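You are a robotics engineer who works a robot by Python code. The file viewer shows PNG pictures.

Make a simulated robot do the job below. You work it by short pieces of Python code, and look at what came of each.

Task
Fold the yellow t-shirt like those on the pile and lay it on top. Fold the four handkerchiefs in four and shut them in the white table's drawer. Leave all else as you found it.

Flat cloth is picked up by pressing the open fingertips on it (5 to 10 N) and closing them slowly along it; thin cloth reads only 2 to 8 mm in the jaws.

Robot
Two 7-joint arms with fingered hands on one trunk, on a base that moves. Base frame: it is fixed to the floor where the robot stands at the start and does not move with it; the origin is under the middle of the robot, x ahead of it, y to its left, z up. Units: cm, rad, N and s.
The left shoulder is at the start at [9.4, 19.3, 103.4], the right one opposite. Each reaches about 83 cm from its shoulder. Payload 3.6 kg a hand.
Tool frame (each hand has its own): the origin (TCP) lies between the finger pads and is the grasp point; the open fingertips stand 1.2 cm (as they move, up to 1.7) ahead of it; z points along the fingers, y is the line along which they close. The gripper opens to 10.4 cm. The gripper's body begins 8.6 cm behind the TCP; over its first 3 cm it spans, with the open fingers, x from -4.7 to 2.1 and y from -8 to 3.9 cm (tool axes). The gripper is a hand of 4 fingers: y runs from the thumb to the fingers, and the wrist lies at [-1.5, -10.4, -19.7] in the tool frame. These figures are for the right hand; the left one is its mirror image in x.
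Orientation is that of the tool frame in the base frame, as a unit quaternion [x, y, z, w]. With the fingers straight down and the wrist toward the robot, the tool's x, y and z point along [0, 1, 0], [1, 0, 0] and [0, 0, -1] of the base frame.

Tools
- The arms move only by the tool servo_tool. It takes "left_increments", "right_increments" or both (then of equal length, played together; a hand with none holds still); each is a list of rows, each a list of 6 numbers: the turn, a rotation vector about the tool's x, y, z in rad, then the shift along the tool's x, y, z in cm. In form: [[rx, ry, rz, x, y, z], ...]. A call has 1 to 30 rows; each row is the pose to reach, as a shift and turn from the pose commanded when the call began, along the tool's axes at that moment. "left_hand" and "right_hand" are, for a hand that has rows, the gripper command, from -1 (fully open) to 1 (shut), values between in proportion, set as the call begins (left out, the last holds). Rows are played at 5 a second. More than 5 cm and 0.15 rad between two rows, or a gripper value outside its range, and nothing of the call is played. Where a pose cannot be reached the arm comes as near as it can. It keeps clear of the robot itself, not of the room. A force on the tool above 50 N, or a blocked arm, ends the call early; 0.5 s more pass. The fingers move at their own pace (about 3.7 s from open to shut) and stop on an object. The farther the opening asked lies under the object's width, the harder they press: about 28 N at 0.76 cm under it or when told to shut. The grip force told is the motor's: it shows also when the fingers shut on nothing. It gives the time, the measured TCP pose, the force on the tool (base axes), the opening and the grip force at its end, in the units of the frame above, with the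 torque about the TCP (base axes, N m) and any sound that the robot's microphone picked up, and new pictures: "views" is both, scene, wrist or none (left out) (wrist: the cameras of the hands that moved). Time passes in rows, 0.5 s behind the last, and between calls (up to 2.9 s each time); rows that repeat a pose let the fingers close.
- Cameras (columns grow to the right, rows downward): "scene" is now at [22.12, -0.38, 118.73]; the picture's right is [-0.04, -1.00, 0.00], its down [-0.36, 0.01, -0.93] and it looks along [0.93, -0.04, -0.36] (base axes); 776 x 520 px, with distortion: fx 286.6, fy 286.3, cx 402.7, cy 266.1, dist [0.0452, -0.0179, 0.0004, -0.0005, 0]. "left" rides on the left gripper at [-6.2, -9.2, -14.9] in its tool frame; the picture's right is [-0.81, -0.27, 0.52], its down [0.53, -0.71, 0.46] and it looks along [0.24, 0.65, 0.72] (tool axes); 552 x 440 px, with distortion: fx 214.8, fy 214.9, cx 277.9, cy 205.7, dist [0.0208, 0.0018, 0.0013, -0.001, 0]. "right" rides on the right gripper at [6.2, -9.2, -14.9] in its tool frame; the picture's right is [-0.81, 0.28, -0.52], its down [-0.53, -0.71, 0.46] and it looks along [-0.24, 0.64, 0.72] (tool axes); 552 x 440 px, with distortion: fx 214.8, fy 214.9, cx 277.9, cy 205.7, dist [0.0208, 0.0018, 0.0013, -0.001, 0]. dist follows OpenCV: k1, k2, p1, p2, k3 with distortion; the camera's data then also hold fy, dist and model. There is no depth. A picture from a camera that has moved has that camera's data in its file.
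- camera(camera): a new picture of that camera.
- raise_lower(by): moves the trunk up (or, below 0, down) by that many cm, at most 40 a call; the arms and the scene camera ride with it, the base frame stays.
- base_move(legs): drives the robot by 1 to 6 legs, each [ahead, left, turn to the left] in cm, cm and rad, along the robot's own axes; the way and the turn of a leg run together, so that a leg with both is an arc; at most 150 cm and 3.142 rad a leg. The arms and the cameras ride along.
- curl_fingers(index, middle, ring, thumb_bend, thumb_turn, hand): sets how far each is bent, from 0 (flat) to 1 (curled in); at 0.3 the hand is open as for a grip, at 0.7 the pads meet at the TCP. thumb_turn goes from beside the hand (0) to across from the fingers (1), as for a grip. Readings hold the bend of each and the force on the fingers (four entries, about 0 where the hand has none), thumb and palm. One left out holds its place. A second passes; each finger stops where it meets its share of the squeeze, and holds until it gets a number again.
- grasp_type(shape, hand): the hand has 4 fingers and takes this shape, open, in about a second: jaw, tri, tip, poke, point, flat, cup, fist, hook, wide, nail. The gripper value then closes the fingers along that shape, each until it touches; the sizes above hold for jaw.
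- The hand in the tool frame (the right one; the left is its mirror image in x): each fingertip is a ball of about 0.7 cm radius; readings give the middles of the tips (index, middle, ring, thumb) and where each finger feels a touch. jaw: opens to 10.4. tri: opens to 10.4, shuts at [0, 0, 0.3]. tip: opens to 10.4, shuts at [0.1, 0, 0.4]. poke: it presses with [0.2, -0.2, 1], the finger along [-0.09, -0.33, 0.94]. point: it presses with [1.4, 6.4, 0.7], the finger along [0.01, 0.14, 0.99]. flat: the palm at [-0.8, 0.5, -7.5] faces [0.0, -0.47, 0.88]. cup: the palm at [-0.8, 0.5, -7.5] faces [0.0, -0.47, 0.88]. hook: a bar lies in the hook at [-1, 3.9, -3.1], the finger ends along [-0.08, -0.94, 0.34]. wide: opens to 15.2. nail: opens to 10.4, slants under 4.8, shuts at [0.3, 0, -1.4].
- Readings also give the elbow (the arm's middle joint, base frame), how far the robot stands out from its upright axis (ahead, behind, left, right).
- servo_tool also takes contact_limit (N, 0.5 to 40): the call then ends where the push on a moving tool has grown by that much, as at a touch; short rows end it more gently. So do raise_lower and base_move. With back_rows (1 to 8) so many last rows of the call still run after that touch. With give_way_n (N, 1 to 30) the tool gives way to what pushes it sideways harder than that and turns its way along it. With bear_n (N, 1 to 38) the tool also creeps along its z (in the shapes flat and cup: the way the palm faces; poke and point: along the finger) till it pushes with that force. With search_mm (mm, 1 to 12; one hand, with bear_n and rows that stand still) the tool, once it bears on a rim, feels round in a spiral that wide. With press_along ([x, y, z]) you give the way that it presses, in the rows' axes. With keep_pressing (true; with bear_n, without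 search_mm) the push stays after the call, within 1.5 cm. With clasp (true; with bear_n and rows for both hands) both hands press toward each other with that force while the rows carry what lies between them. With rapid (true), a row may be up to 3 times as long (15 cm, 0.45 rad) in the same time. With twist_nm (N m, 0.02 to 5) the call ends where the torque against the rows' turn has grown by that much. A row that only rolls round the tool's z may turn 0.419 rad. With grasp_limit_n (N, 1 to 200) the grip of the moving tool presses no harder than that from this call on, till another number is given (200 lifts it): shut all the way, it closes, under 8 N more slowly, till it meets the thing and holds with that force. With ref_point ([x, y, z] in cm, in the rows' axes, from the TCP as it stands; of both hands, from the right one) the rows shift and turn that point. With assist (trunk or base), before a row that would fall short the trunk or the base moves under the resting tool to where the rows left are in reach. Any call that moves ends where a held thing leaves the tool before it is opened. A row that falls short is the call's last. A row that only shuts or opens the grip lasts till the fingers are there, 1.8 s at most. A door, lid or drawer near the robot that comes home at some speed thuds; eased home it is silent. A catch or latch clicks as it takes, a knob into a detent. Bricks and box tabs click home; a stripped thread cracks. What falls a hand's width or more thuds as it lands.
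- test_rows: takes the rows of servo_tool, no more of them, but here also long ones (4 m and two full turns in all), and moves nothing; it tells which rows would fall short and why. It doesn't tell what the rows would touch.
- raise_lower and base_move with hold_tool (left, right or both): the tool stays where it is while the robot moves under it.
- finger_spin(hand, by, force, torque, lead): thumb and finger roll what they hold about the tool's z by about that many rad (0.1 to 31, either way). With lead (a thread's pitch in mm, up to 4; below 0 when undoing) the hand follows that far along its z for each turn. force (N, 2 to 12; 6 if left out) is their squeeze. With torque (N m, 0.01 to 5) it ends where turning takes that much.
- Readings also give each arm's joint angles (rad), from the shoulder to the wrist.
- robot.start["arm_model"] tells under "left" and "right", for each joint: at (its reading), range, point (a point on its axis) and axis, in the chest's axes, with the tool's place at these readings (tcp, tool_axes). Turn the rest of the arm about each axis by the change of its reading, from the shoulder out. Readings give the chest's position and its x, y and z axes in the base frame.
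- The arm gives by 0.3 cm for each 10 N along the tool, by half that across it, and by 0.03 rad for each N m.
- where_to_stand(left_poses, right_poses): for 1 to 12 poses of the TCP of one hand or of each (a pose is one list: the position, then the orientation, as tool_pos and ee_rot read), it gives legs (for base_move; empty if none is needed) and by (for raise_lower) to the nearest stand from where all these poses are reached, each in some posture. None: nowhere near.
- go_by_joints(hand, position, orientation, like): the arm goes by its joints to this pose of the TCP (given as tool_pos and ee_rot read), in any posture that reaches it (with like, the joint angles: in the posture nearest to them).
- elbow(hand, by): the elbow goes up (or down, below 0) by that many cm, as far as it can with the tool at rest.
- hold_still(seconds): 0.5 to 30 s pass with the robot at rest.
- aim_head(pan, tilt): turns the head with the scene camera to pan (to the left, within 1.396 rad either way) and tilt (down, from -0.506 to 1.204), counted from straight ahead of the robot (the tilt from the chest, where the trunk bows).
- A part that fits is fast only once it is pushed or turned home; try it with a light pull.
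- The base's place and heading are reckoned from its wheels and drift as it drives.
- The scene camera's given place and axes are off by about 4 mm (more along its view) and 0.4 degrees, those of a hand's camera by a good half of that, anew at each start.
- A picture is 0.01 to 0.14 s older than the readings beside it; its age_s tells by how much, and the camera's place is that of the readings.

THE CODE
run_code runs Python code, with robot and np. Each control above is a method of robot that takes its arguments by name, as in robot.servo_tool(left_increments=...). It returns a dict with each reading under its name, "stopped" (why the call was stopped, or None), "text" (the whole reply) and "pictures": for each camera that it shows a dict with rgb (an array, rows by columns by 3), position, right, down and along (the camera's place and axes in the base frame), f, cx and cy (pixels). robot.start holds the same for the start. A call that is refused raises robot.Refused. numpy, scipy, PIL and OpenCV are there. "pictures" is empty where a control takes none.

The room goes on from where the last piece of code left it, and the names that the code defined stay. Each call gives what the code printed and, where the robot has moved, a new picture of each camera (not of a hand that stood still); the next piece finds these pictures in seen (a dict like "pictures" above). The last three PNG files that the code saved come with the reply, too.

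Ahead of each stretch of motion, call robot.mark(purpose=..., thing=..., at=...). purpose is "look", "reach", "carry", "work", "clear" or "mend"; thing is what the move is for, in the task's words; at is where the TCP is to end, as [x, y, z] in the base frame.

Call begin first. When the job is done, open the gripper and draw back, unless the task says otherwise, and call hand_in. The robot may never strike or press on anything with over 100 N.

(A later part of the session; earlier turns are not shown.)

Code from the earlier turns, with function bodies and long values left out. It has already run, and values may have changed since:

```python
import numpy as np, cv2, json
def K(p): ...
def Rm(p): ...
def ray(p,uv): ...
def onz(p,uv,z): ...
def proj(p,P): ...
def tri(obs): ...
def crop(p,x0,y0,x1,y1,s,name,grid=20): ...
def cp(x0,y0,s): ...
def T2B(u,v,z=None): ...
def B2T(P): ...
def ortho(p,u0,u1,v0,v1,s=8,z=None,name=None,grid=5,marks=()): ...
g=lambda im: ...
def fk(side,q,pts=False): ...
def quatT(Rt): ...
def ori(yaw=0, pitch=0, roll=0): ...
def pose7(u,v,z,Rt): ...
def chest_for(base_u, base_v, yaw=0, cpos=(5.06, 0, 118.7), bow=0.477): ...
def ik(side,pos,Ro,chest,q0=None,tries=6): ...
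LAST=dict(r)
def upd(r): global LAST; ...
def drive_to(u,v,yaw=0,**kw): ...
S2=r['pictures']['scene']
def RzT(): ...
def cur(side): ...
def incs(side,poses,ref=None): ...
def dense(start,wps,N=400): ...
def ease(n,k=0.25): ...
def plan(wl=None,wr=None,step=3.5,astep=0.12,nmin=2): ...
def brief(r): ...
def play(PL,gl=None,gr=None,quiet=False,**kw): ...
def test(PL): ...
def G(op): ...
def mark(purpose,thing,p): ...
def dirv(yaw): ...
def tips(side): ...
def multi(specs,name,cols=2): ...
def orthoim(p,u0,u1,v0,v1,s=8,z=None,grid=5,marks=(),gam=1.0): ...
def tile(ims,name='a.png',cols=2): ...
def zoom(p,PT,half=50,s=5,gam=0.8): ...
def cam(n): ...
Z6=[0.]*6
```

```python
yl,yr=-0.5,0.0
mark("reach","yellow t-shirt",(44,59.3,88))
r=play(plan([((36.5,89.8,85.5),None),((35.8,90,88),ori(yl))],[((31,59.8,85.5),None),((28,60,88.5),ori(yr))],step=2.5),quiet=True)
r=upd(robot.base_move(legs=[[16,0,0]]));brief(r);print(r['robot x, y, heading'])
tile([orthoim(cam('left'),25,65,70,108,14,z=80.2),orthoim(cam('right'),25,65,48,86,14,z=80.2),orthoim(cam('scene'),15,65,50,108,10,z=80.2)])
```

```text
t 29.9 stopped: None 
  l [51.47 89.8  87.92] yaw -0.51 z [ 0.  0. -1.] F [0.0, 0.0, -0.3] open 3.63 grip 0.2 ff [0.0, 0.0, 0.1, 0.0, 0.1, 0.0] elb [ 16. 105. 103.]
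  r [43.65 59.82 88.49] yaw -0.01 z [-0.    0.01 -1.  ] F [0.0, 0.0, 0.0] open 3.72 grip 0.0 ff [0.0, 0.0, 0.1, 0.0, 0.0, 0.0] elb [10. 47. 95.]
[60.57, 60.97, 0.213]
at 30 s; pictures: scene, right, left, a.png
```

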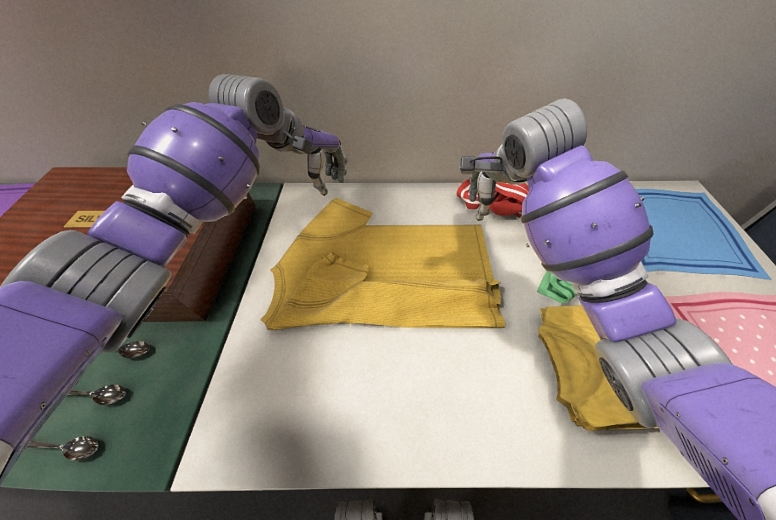

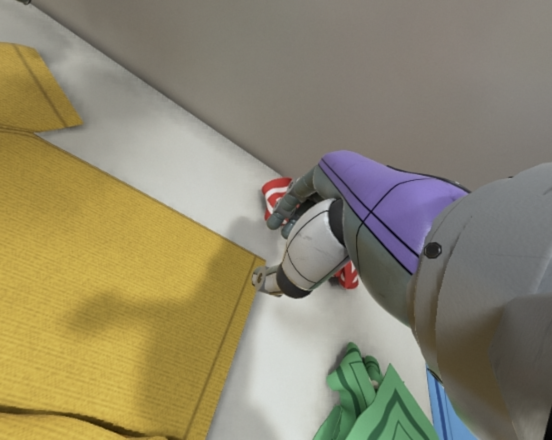

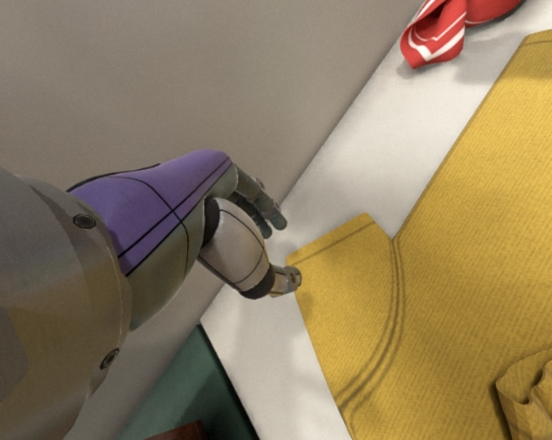

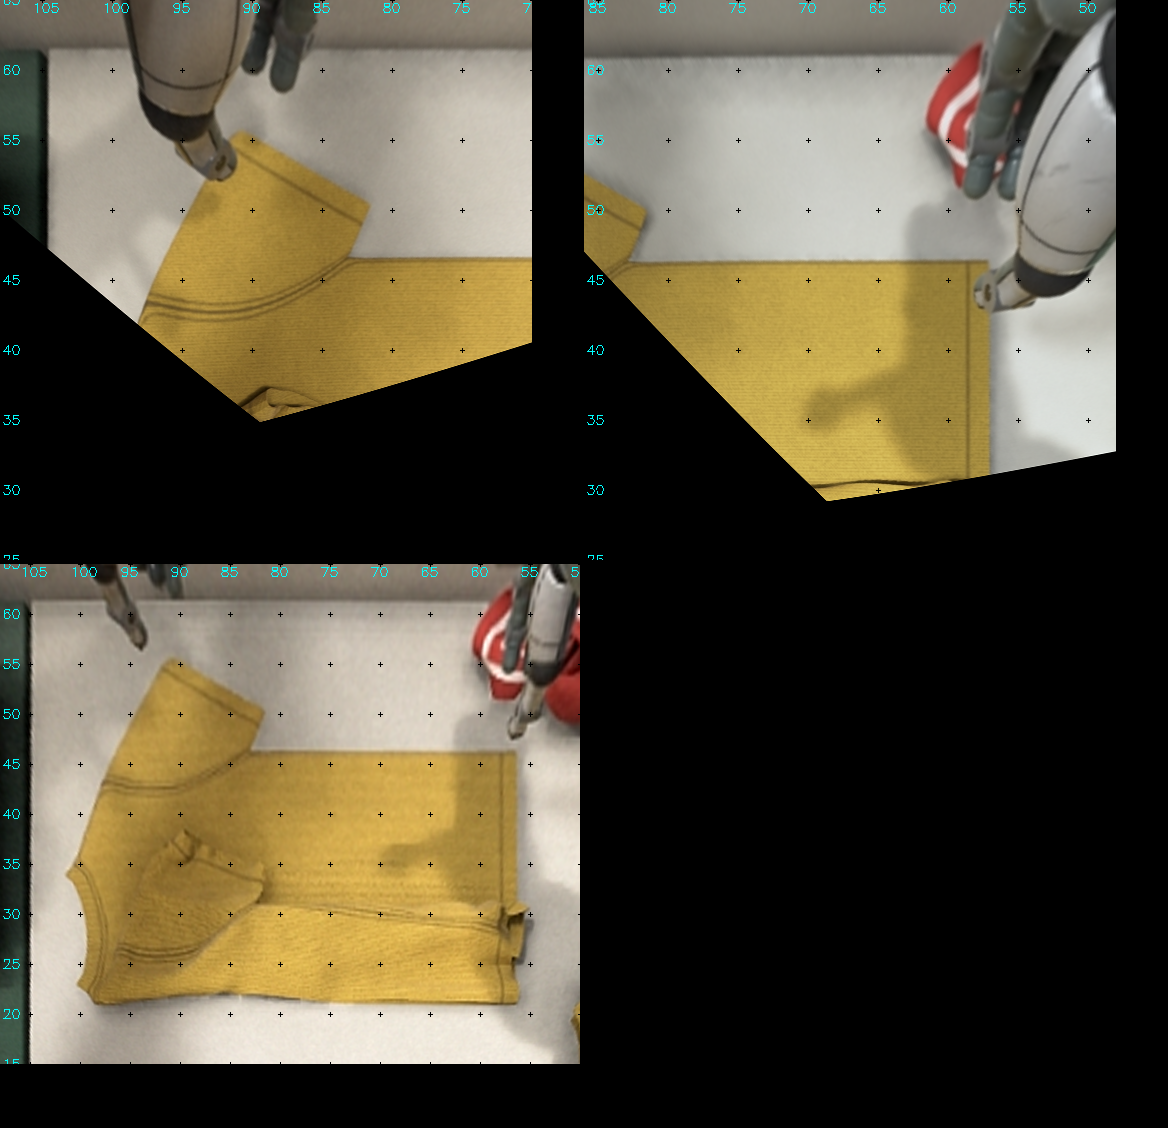

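```python
def press_pinch(tl=None,tr=None,shift=(0,0),F=7,op=3.6,zc=81.3,thing="yellow t-shirt",nb=4,step=2.0,**kw):
    # tl,tr = (u,v,yaw); comes down, presses, closes while shifting along tool y
    W={s:[((t[0],t[1],zc+2.0),ori(t[2])),((t[0],t[1],zc+.4),None)] if cur(s)[0][2]>zc+3 else [((t[0],t[1],zc+.4),ori(t[2]))] for s,t in(('left',tl),('right',tr)) if t is not None}
    t=tr if tr is not None else tl
    mark("reach",thing,(t[0],t[1],zc))
    r=play(plan(W.get('left'),W.get('right'),step=step),quiet=True)
    if r['stopped']:return r
    r=upd(robot.servo_tool(**{s+'_increments':[Z6]*nb for s in W},bear_n=F));brief(r)
    mark("work",thing,(t[0],t[1],zc))
    n=int(np.ceil(op/2.8*5))+2;a={}
    for s,sh in zip(('left','right'),shift):
        if s in W:
            a[s+'_increments']=[[0,0,0,0,sh*min(1,(i+1)/(n-2.5)),0] for i in range(n)];a[s+'_hand']=1
    r=upd(robot.servo_tool(**a,bear_n=F,**kw));brief(r);return r
yl,yr=-0.52,0.0
r=press_pinch((51.65,89.95,yl),(43.7,59.6,yr),shift=(-1.7,-1.7))
tile([zoom(cam('left'),cur('left')[0],80,4),zoom(cam('right'),cur('right')[0],80,4),orthoim(cam('scene'),15,65,50,108,10,z=80.2)])
```

```text
t 33.2 stopped: None 
  l [51.6  89.81 81.29] yaw -0.52 z [ 0.01 -0.   -1.  ] F [0.3, 1.1, 7.5] open 3.66 grip 0.1 ff [0.0, 0.0, 0.0, 0.1, 0.0, 0.0] elb [ 15. 103. 101.]
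  r [43.71 59.59 81.29] yaw -0.00 z [ 0.01 -0.   -1.  ] F [-0.3, -0.2, 6.9] open 3.78 grip 0.1 ff [0.0, 0.0, 0.0, 0.2, 0.1, 0.1] elb [ 8. 47. 93.]
  > left joints allow a turn about the tool's z of: [0.524, -1.745]
  > right joints allow a turn about the tool's z of: [1.92, -1.745]
t 35.5 stopped: None 
  l [50.15 90.61 81.35] yaw -0.52 z [ 0. -0. -1.] F [-1.1, -1.2, 7.5] open 0.0 grip 28.1 ff [0.1, 0.0, 0.0, 0.0, 0.0, 0.0] elb [ 14. 105. 100.]
  r [42.06 59.65 81.38] yaw -0.00 z [ 0.01  0.   -1.  ] F [-0.1, 1.6, 7.7] open 0.0 grip 28.3 ff [0.0, 0.0, 0.0, 0.1, 0.1, 0.1] elb [ 6. 47. 92.]
  > left joints allow a turn about the tool's z of: [0.524, -1.745]
  > right joints allow a turn about the tool's z of: [2.094, -1.92]
at 36 s; pictures: scene, right, left, a.png
```

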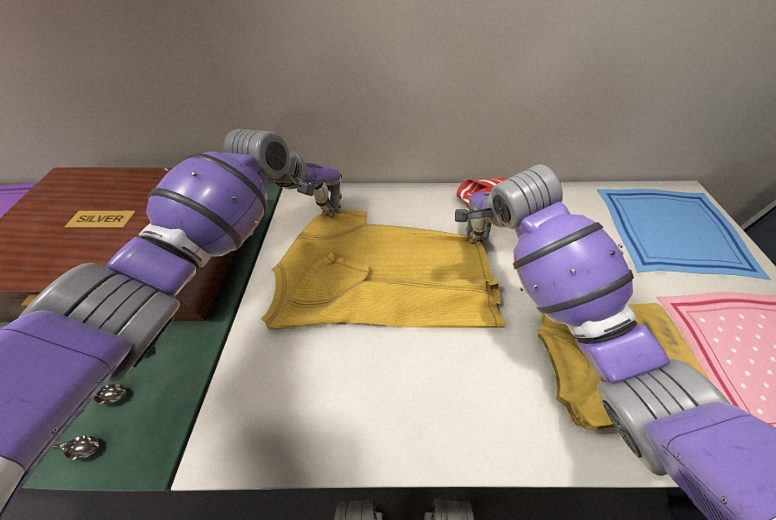

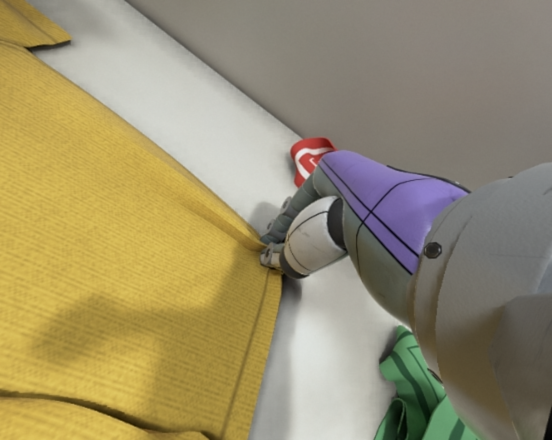

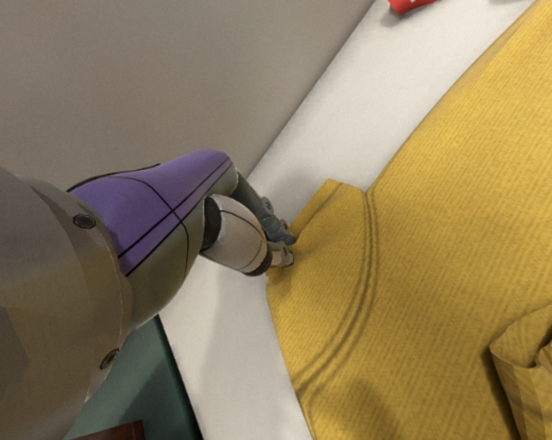

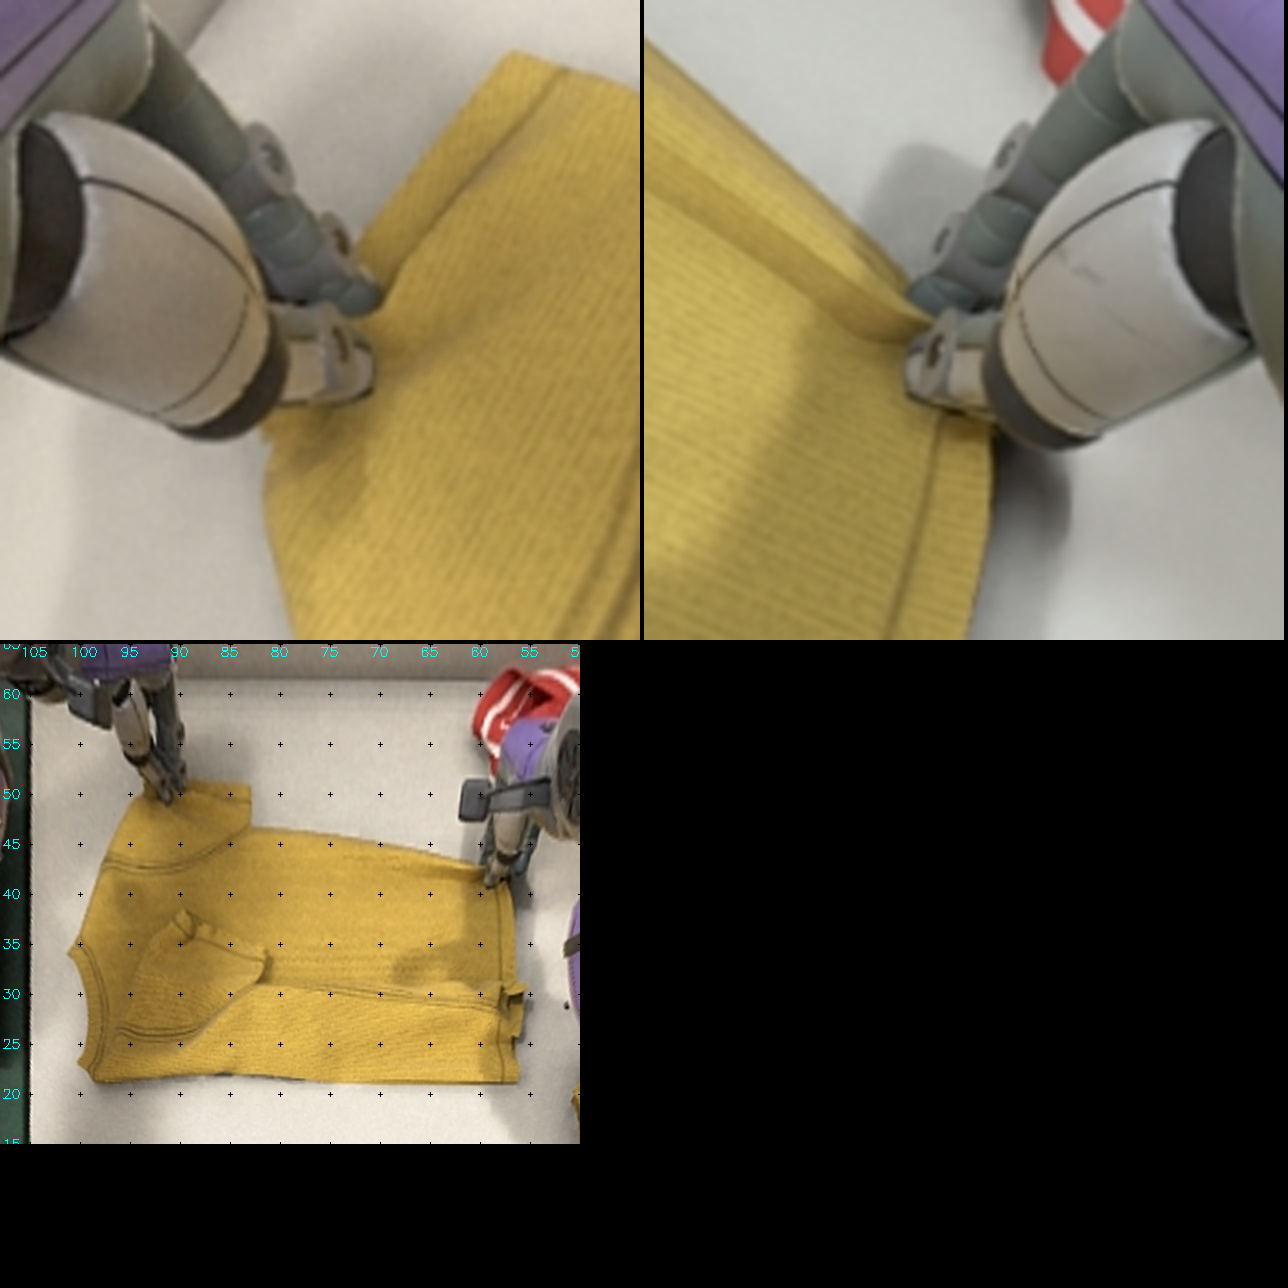

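```python
mark("work","yellow t-shirt",(33,59.5,83.3))
PL=plan([((49,90.6,84),None),((45,90.4,88),ori(-.45,.1)),((39,90.2,90),ori(-.35,.2)),((33,90,88),ori(-.25,.35)),((28.3,89.8,84),ori(-.15,.5))],
        [((41.7,59.6,83),None),((40.5,59.6,84.3),ori(0,.1)),((38.3,59.5,85),ori(0,.2)),((35.5,59.4,84.6),ori(0,.35)),((33,59.3,83.3),ori(0,.5))],step=1.8)
test(PL);r=play(PL)
tile([orthoim(cam('scene'),12,52,50,108,12,z=80.7),orthoim(cam('right'),12,52,50,108,12,z=80.7),zoom(cam('left'),cur('left')[0],80,4),zoom(cam('right'),cur('right')[0],80,4)])
```

```text
TEST 20 rows: every row is in reach
left fingertips at the last pose, as now bent (base frame): [[101.3, 85.1, 83.2], [100.9, 86.8, 83.3], [100.5, 88.4, 83.6], [100.1, 85.7, 82.8]]
right fingertips at the last pose, as now bent (base frame): [[112.5, 57.7, 82.8], [112.6, 56.0, 82.5], [112.6, 54.3, 82.9], [111.5, 56.8, 82.3]]
t 40.7 stopped: None 
  l [28.18 89.83 83.56] yaw -0.17 z [ 0.48 -0.   -0.88] F [-0.3, -0.2, -0.1] open 0.0 grip 27.9 ff [0.0, 0.0, 0.0, 0.0, 0.0, 0.0] elb [-11. 112.  92.]
  r [32.91 59.25 82.88] yaw 0.00 z [ 0.47  0.   -0.88] F [0.2, 0.2, 0.2] open 0.0 grip 27.8 ff [0.0, 0.0, 0.1, 0.0, 0.1, 0.0] elb [-10.  43.  89.]
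  > left joints allow a turn about the tool's z of: [5.236, -1.047]
  > right joints allow a turn about the tool's z of: [0.873, -5.236]
at 41 s; pictures: scene, right, left, a.png
```

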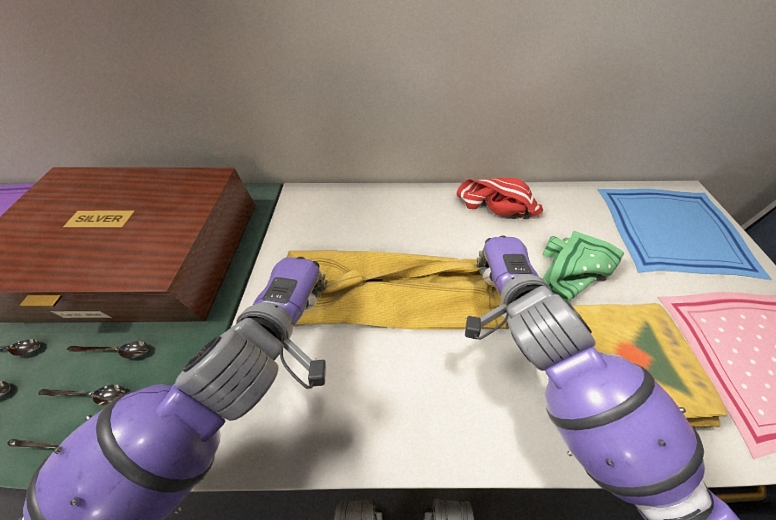

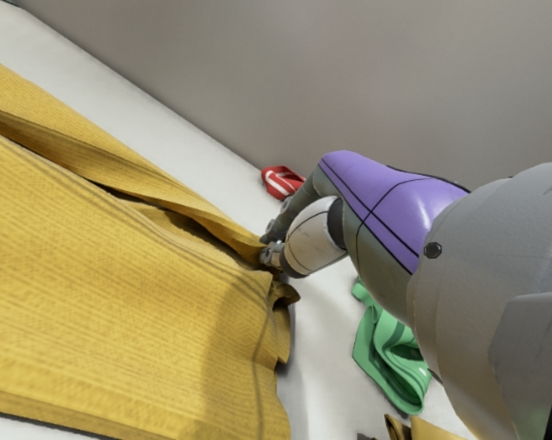

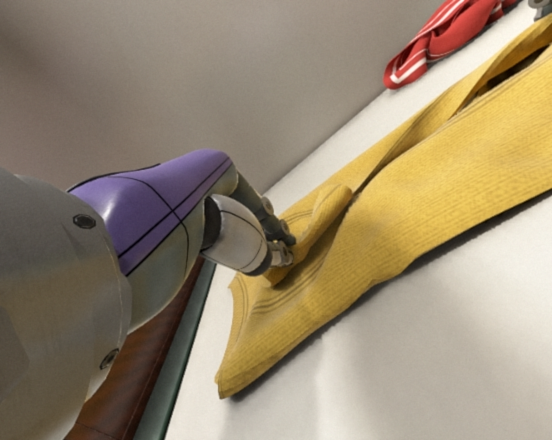

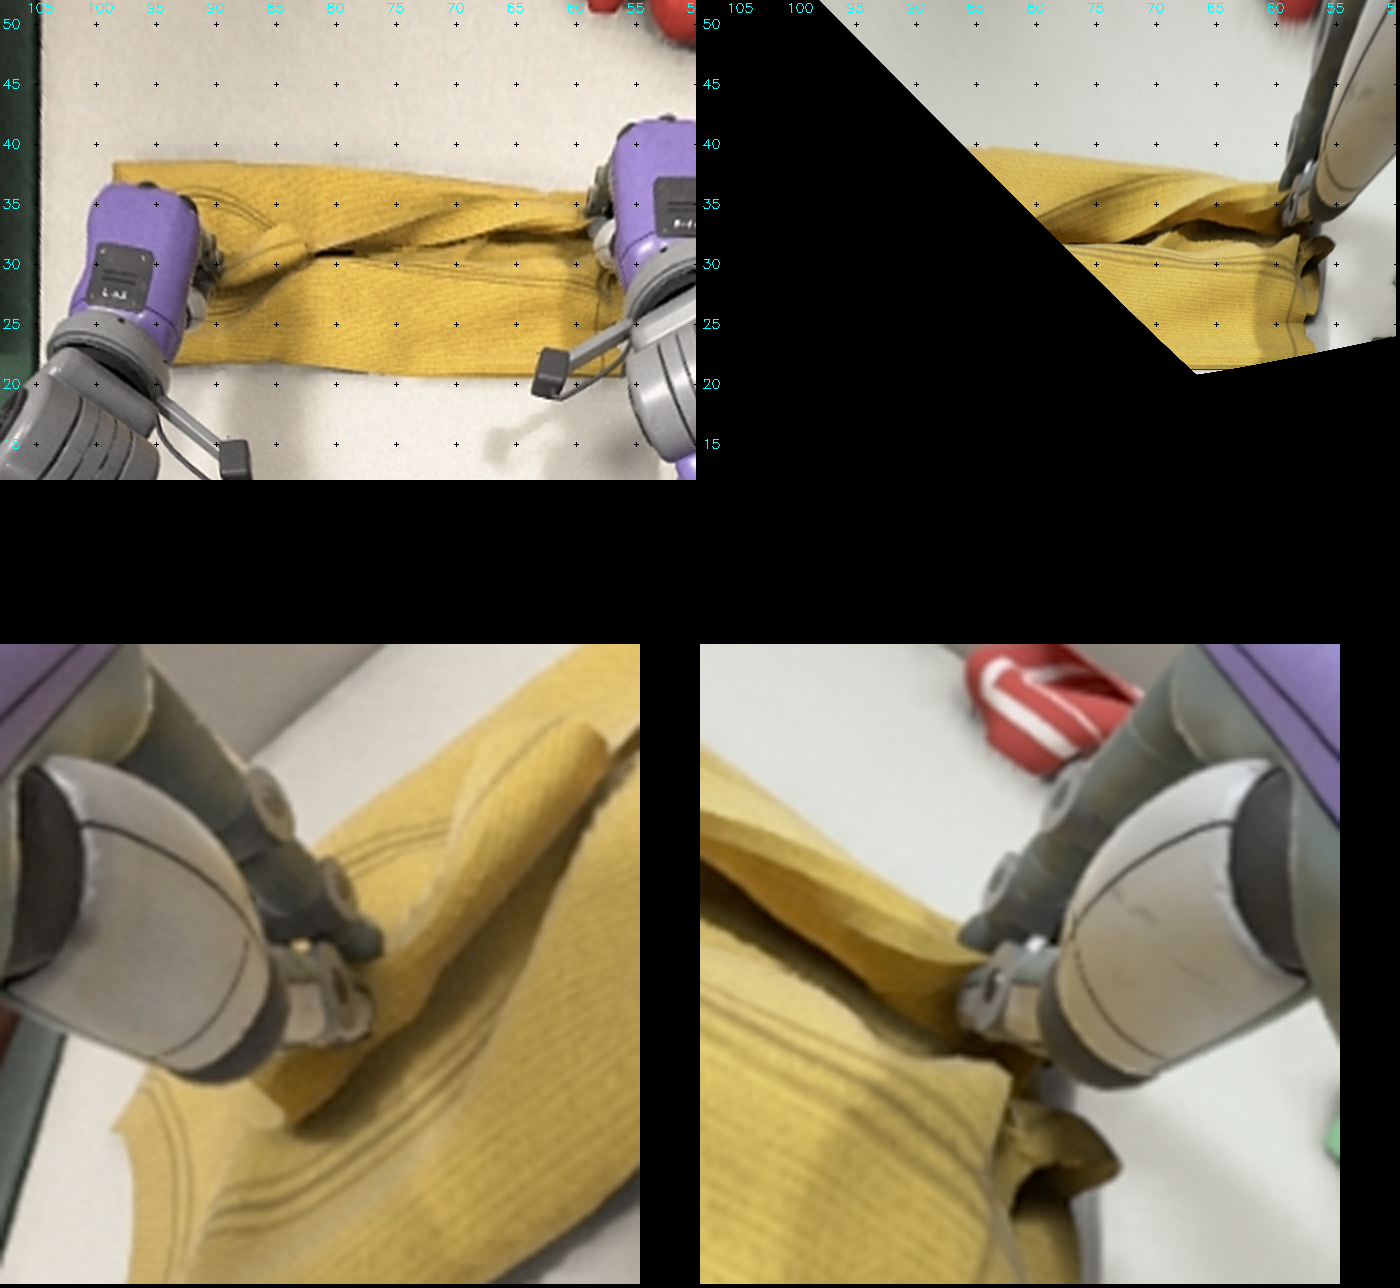

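```python
mark("work","yellow t-shirt",(37.3,59.3,83.3))
r=play(plan(None,[((35.5,59.3,83.8),ori(0,.4)),((37.5,59.3,83.2),ori(0,.35))],step=1.0))
tile([orthoim(cam('scene'),12,52,50,108,12,z=80.7),orthoim(cam('left'),12,52,50,108,12,z=80.7),zoom(cam('scene'),cur('right')[0],60,5),zoom(cam('right'),cur('right')[0],80,4)])
```

```text
t 42.5 stopped: None 
  l [28.21 89.81 83.55] yaw -0.17 z [ 0.48 -0.   -0.88] F [0.1, -0.4, -0.1] open 0.0 grip 28.1 ff [0.1, 0.1, 0.0, 0.0, 0.1, 0.1] elb [-11. 112.  92.]
  r [37.52 59.35 83.25] yaw 0.00 z [ 0.34  0.   -0.94] F [-0.2, 0.1, -0.1] open 0.0 grip 28.3 ff [0.0, 0.1, 0.1, 0.1, 0.1, 0.1] elb [-3. 44. 90.]
  > right joints allow a turn about the tool's z of: [1.745, -4.363]
at 43 s; pictures: scene, right, a.png
```

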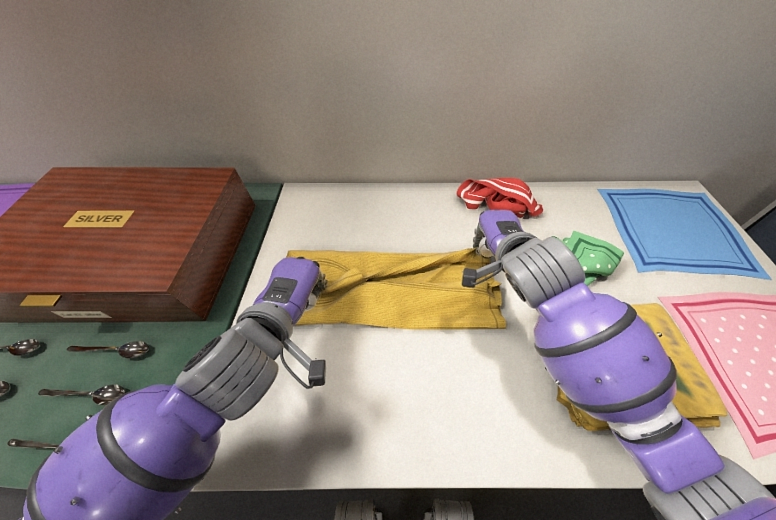

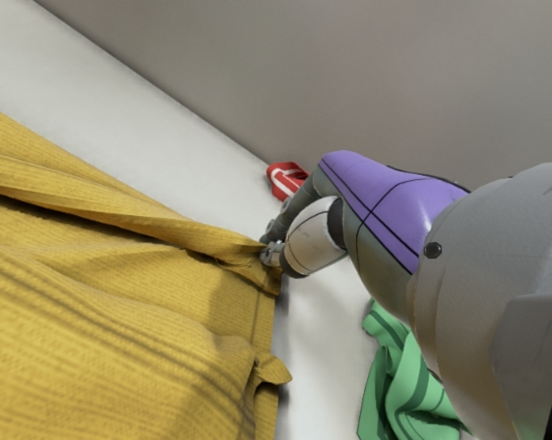

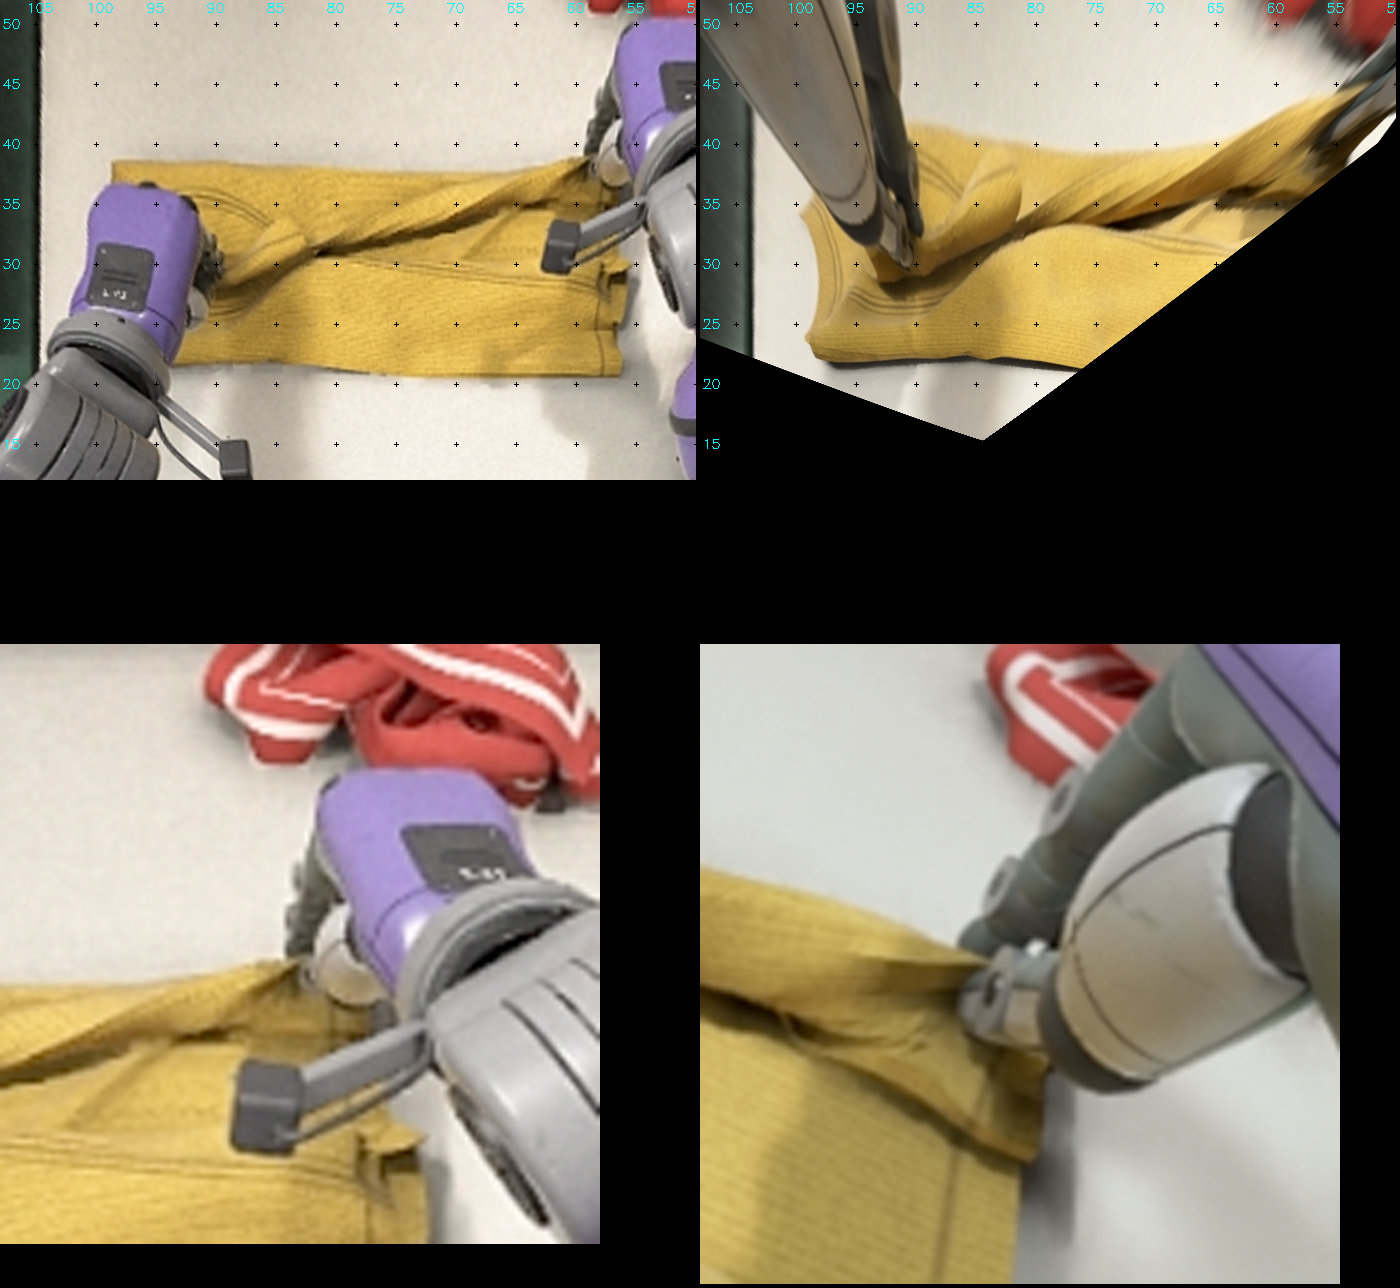

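```python
mark("work","yellow t-shirt",(34.8,59.3,83))
r=play(plan(None,[((36.2,59.2,83.6),ori(0,.42)),((34.8,59.0,83.0),ori(0,.5))],step=1.0),quiet=True)
mark("clear","yellow t-shirt",(31,59,84))
r=play(plan([((25,89.8,84.0),None)],[((31.3,59,83.5),None)],step=.6,nmin=7),G(3.6),G(3.6))
tile([orthoim(cam('scene'),12,52,50,108,12,z=80.7),zoom(cam('scene'),cur('right')[0],60,5),zoom(cam('left'),cur('left')[0],80,4),zoom(cam('right'),cur('right')[0],80,4)])
```

```text
t 46.4 stopped: None 
  l [24.98 89.81 83.96] yaw -0.17 z [ 0.48 -0.   -0.88] F [-0.3, -0.2, -0.2] open 3.63 grip 0.1 ff [0.0, 0.0, 0.0, 0.1, 0.0, 0.0] elb [-14. 113.  93.]
  r [31.27 59.03 83.42] yaw 0.00 z [ 0.48 -0.01 -0.88] F [0.2, -0.1, 0.0] open 3.87 grip 0.1 ff [0.1, 0.0, 0.0, 0.0, 0.0, 0.1] elb [-11.  43.  89.]
  > left joints allow a turn about the tool's z of: [5.236, -0.873]
  > right joints allow a turn about the tool's z of: [0.698, -5.236]
at 47 s; pictures: scene, right, left, a.png
```

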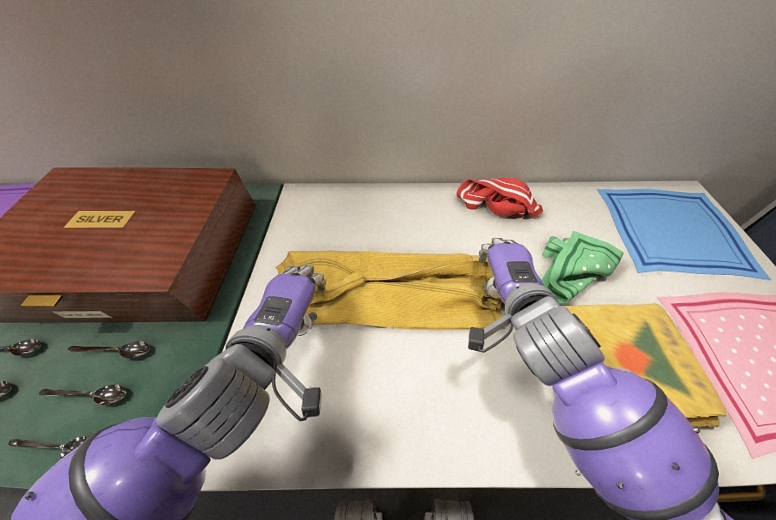

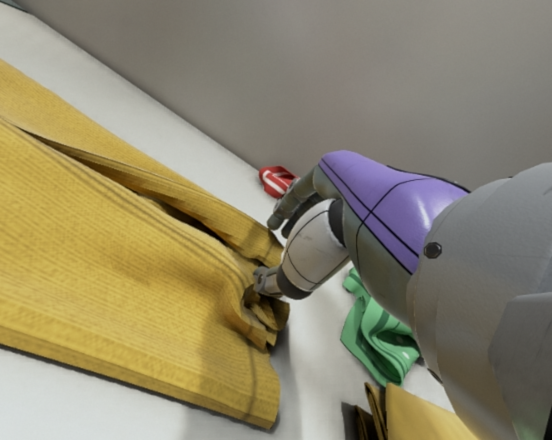

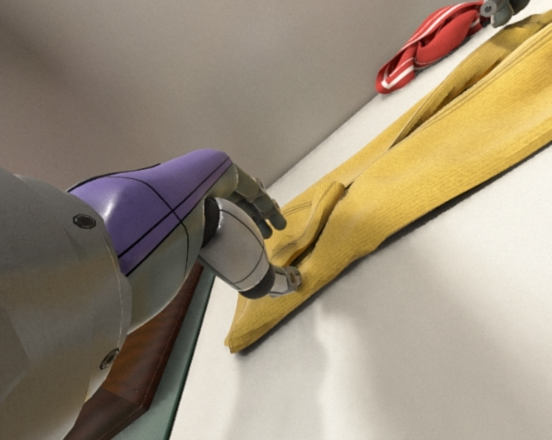

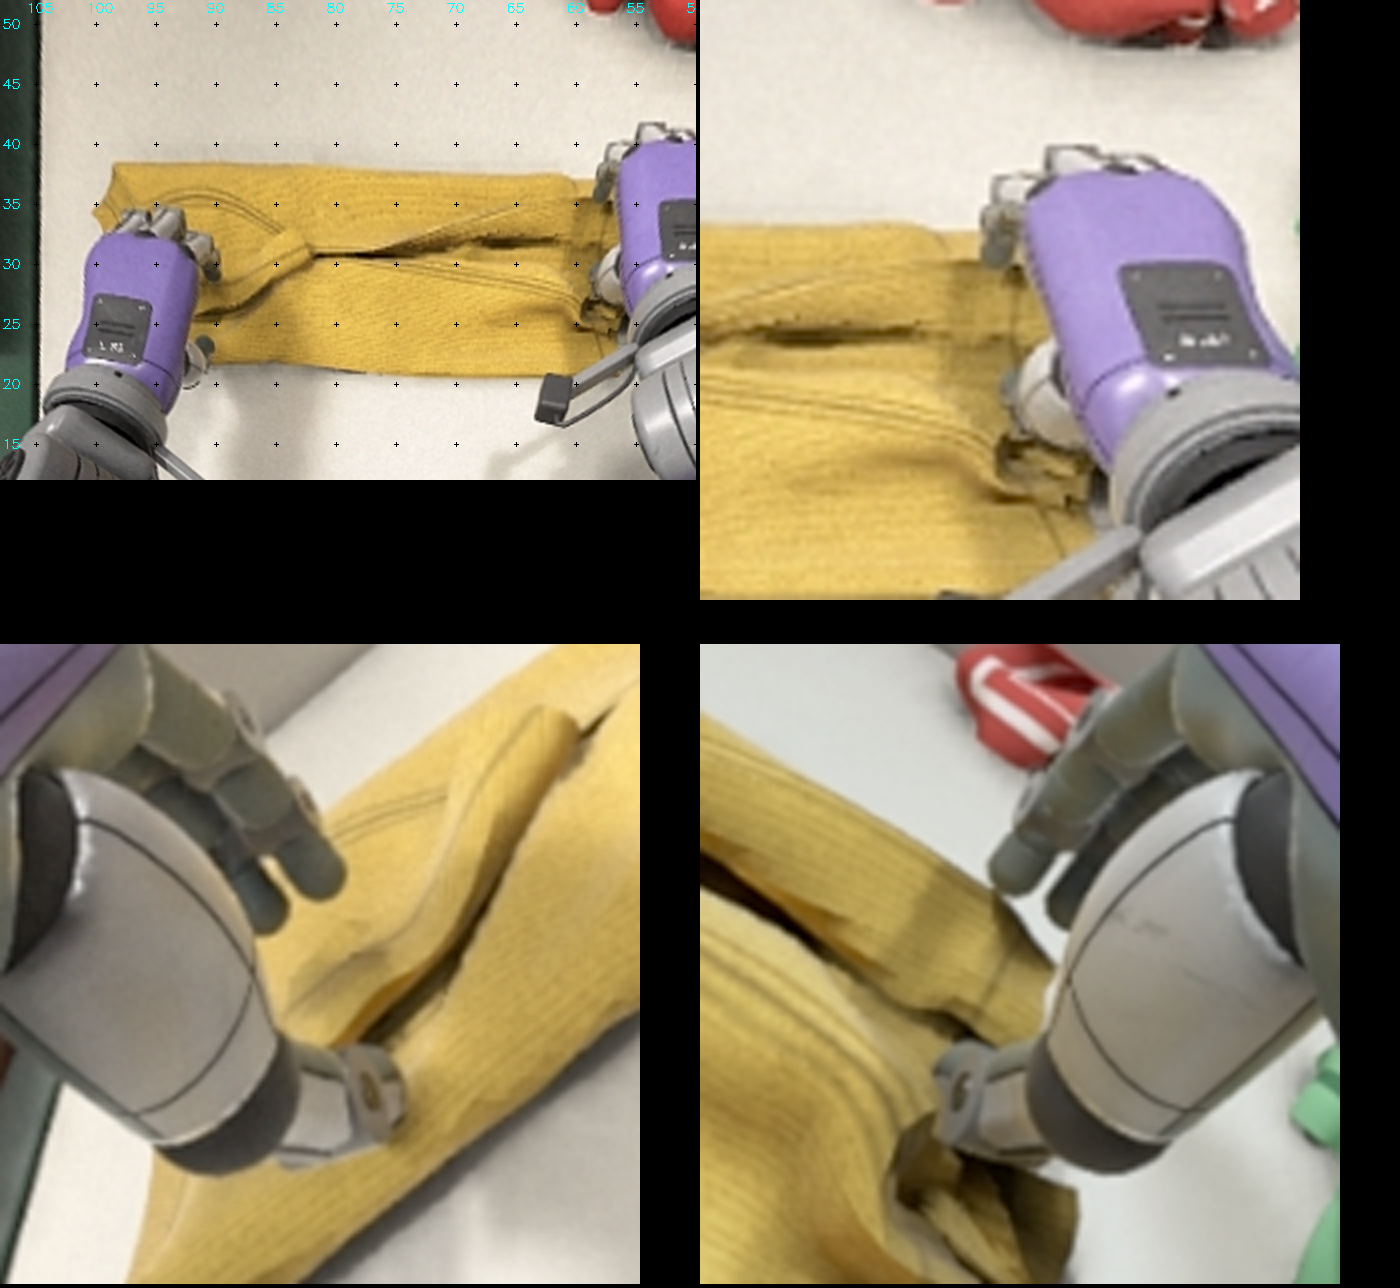

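```python
Sx=seen['scene']
print('box top FR',B2T(tri([(S2,(221,217)),(Sx,(176,291))])[0]),'box top BR',B2T(tri([(S2,(258,128)),(Sx,(233,168))])[0]))
for yy,tl in((1.57,.3),(1.3,.2)):
    PL=plan([((26,88,89),ori(-.5,.3)),((34,66,90),ori(-yy)),((34.5,59.5,82),None),((34.5,77,98),None),((34.5,96,84),ori(-yy,0,-tl))],
        [((32,59,88),ori(.3,.3)),((24,58,89),ori(yy)),((23.5,59.5,82),None),((23.5,77,98),None),((23.5,96,84),ori(yy,0,-tl))])
    test(PL)
ch=chest_for(-16.4,75)
for side,pos,o in [('left',(34.5,59.5,82),ori(-1.57)),('left',(34.5,96,84),ori(-1.57,0,-.3)),('left',(34.5,96,84),ori(-1.3,0,-.15)),('right',(23.5,59.5,82),ori(1.57)),('right',(23.5,96,84),ori(1.57,0,-.3))]:
    print(side,pos,*ik(side,pos,o,ch,LAST[side+'_joint angles']),np.array(pos)+o@np.array([1.5 if side=='left' else -1.5,-10.4,-19.7]))
```

```text
box top FR [ 22.48 107.82  90.96] box top BR [ 51.97 109.28  91.13]
TEST 53 rows: every row is in reach
left fingertips at the last pose, as now bent (base frame): [[105.4, 90.6, 84.3], [107.1, 91.0, 84.3], [108.7, 91.4, 84.7], [104.9, 95.5, 82.9]]
right fingertips at the last pose, as now bent (base frame): [[93.6, 92.8, 83.0], [95.3, 93.1, 83.0], [96.8, 93.6, 83.4], [95.3, 88.1, 84.8]]
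TEST 49 rows: every row is in reach
left fingertips at the last pose, as now bent (base frame): [[106.1, 90.7, 84.1], [107.6, 91.5, 84.0], [109.1, 92.3, 84.3], [104.2, 95.4, 83.2]]
right fingertips at the last pose, as now bent (base frame): [[94.3, 93.1, 83.3], [96.0, 93.0, 83.3], [97.5, 93.0, 83.8], [94.6, 88.0, 84.5]]
left (34.5, 59.5, 82) 0.0 [ 1.25 -0.16 -0.67  1.11  0.85 -1.39 -0.86] [13.32 87.45 97.49] [ 35.99  69.9  101.7 ]
left (34.5, 96, 84) 0.01 [ 1.11  0.7  -0.46  1.25  1.76 -1.52 -1.43] [  7.08 113.31  99.29] [ 35.99 111.76  99.75]
left (34.5, 96, 84) 0.0 [ 1.    0.73 -0.39  1.5   1.53 -1.39 -1.04] [  4.84 114.14  98.3 ] [ 33.16 109.25 101.92]
right (23.5, 59.5, 82) 0.0 [ 0.85  0.84 -0.55  1.94  1.43 -1.36 -0.93] [ 0.8  33.55 98.22] [ 24.99  49.1  101.7 ]
right (23.5, 96, 84) 0.0 [ 1.19 -0.34 -0.91  1.3   0.57 -1.66 -0.46] [10.63 68.24 97.33] [ 24.99  91.89 105.89]
at 47 s; pictures: scene
```

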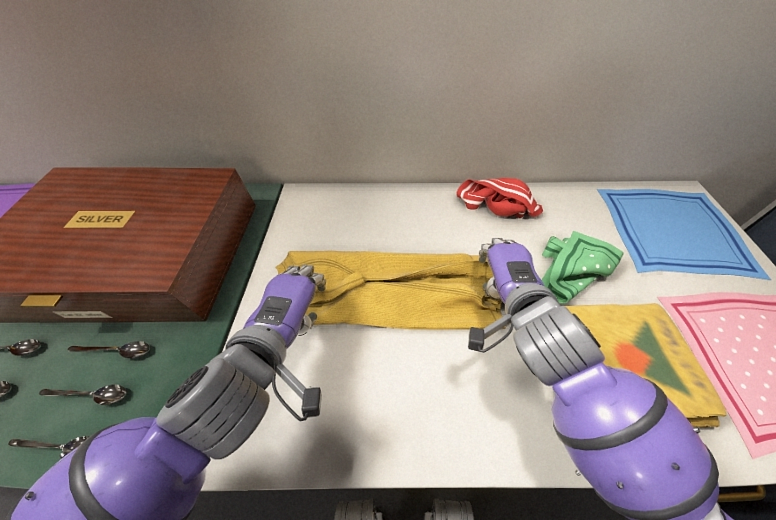

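```python
yl,yr=-1.4,1.4
mark("reach","yellow t-shirt",(22.3,59.3,86))
PL=plan([((25.5,89.5,87),ori(-.25,.42)),((30,80,90),ori(-.7,.2)),((35,64,89),ori(-1.3)),((35,59.5,86),ori(yl))],
        [((32.3,59,86),ori(0.05,.45)),((28,58,89),ori(.7,.2)),((22.6,58.5,88),ori(1.3)),((22.3,59.3,86),ori(yr))])
test(PL);r=play(PL,G(4.2),G(4.2))
tile([orthoim(cam('scene'),12,52,50,108,12,z=80.7),orthoim(cam('right'),12,45,48,80,16,z=80.5,marks=list(tips('right'))+list(tips('left'))),orthoim(cam('left'),12,45,48,80,16,z=80.5,marks=list(tips('right'))+list(tips('left')))])
```

```text
TEST 18 rows: every row is in reach
left fingertips at the last pose, as now bent (base frame): [[114.6, 55.2, 85.5], [116.2, 55.9, 85.5], [117.8, 56.4, 85.9], [113.2, 60.1, 85.6]]
right fingertips at the last pose, as now bent (base frame): [[101.0, 57.1, 85.6], [102.7, 57.2, 85.6], [104.3, 57.3, 86.0], [101.9, 51.9, 85.8]]
t 50.5 stopped: None 
  l [35.14 59.49 85.89] yaw -1.39 z [-0.  0. -1.] F [-0.3, -0.1, -0.1] open 4.11 grip 0.1 ff [0.0, 0.0, 0.0, 0.1, 0.0, 0.1] elb [ 16.  92. 100.]
  r [22.33 59.26 86.04] yaw 1.40 z [ 0.    0.01 -1.  ] F [-0.2, 0.0, 0.3] open 4.32 grip 0.1 ff [0.1, 0.0, 0.0, 0.1, 0.0, 0.1] elb [ -0.  30. 102.]
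  > left joints allow a turn about the tool's z of: [0.698, -1.047]
  > right joints allow a turn about the tool's z of: [1.745, -1.745]
at 51 s; pictures: scene, right, left, a.png
```

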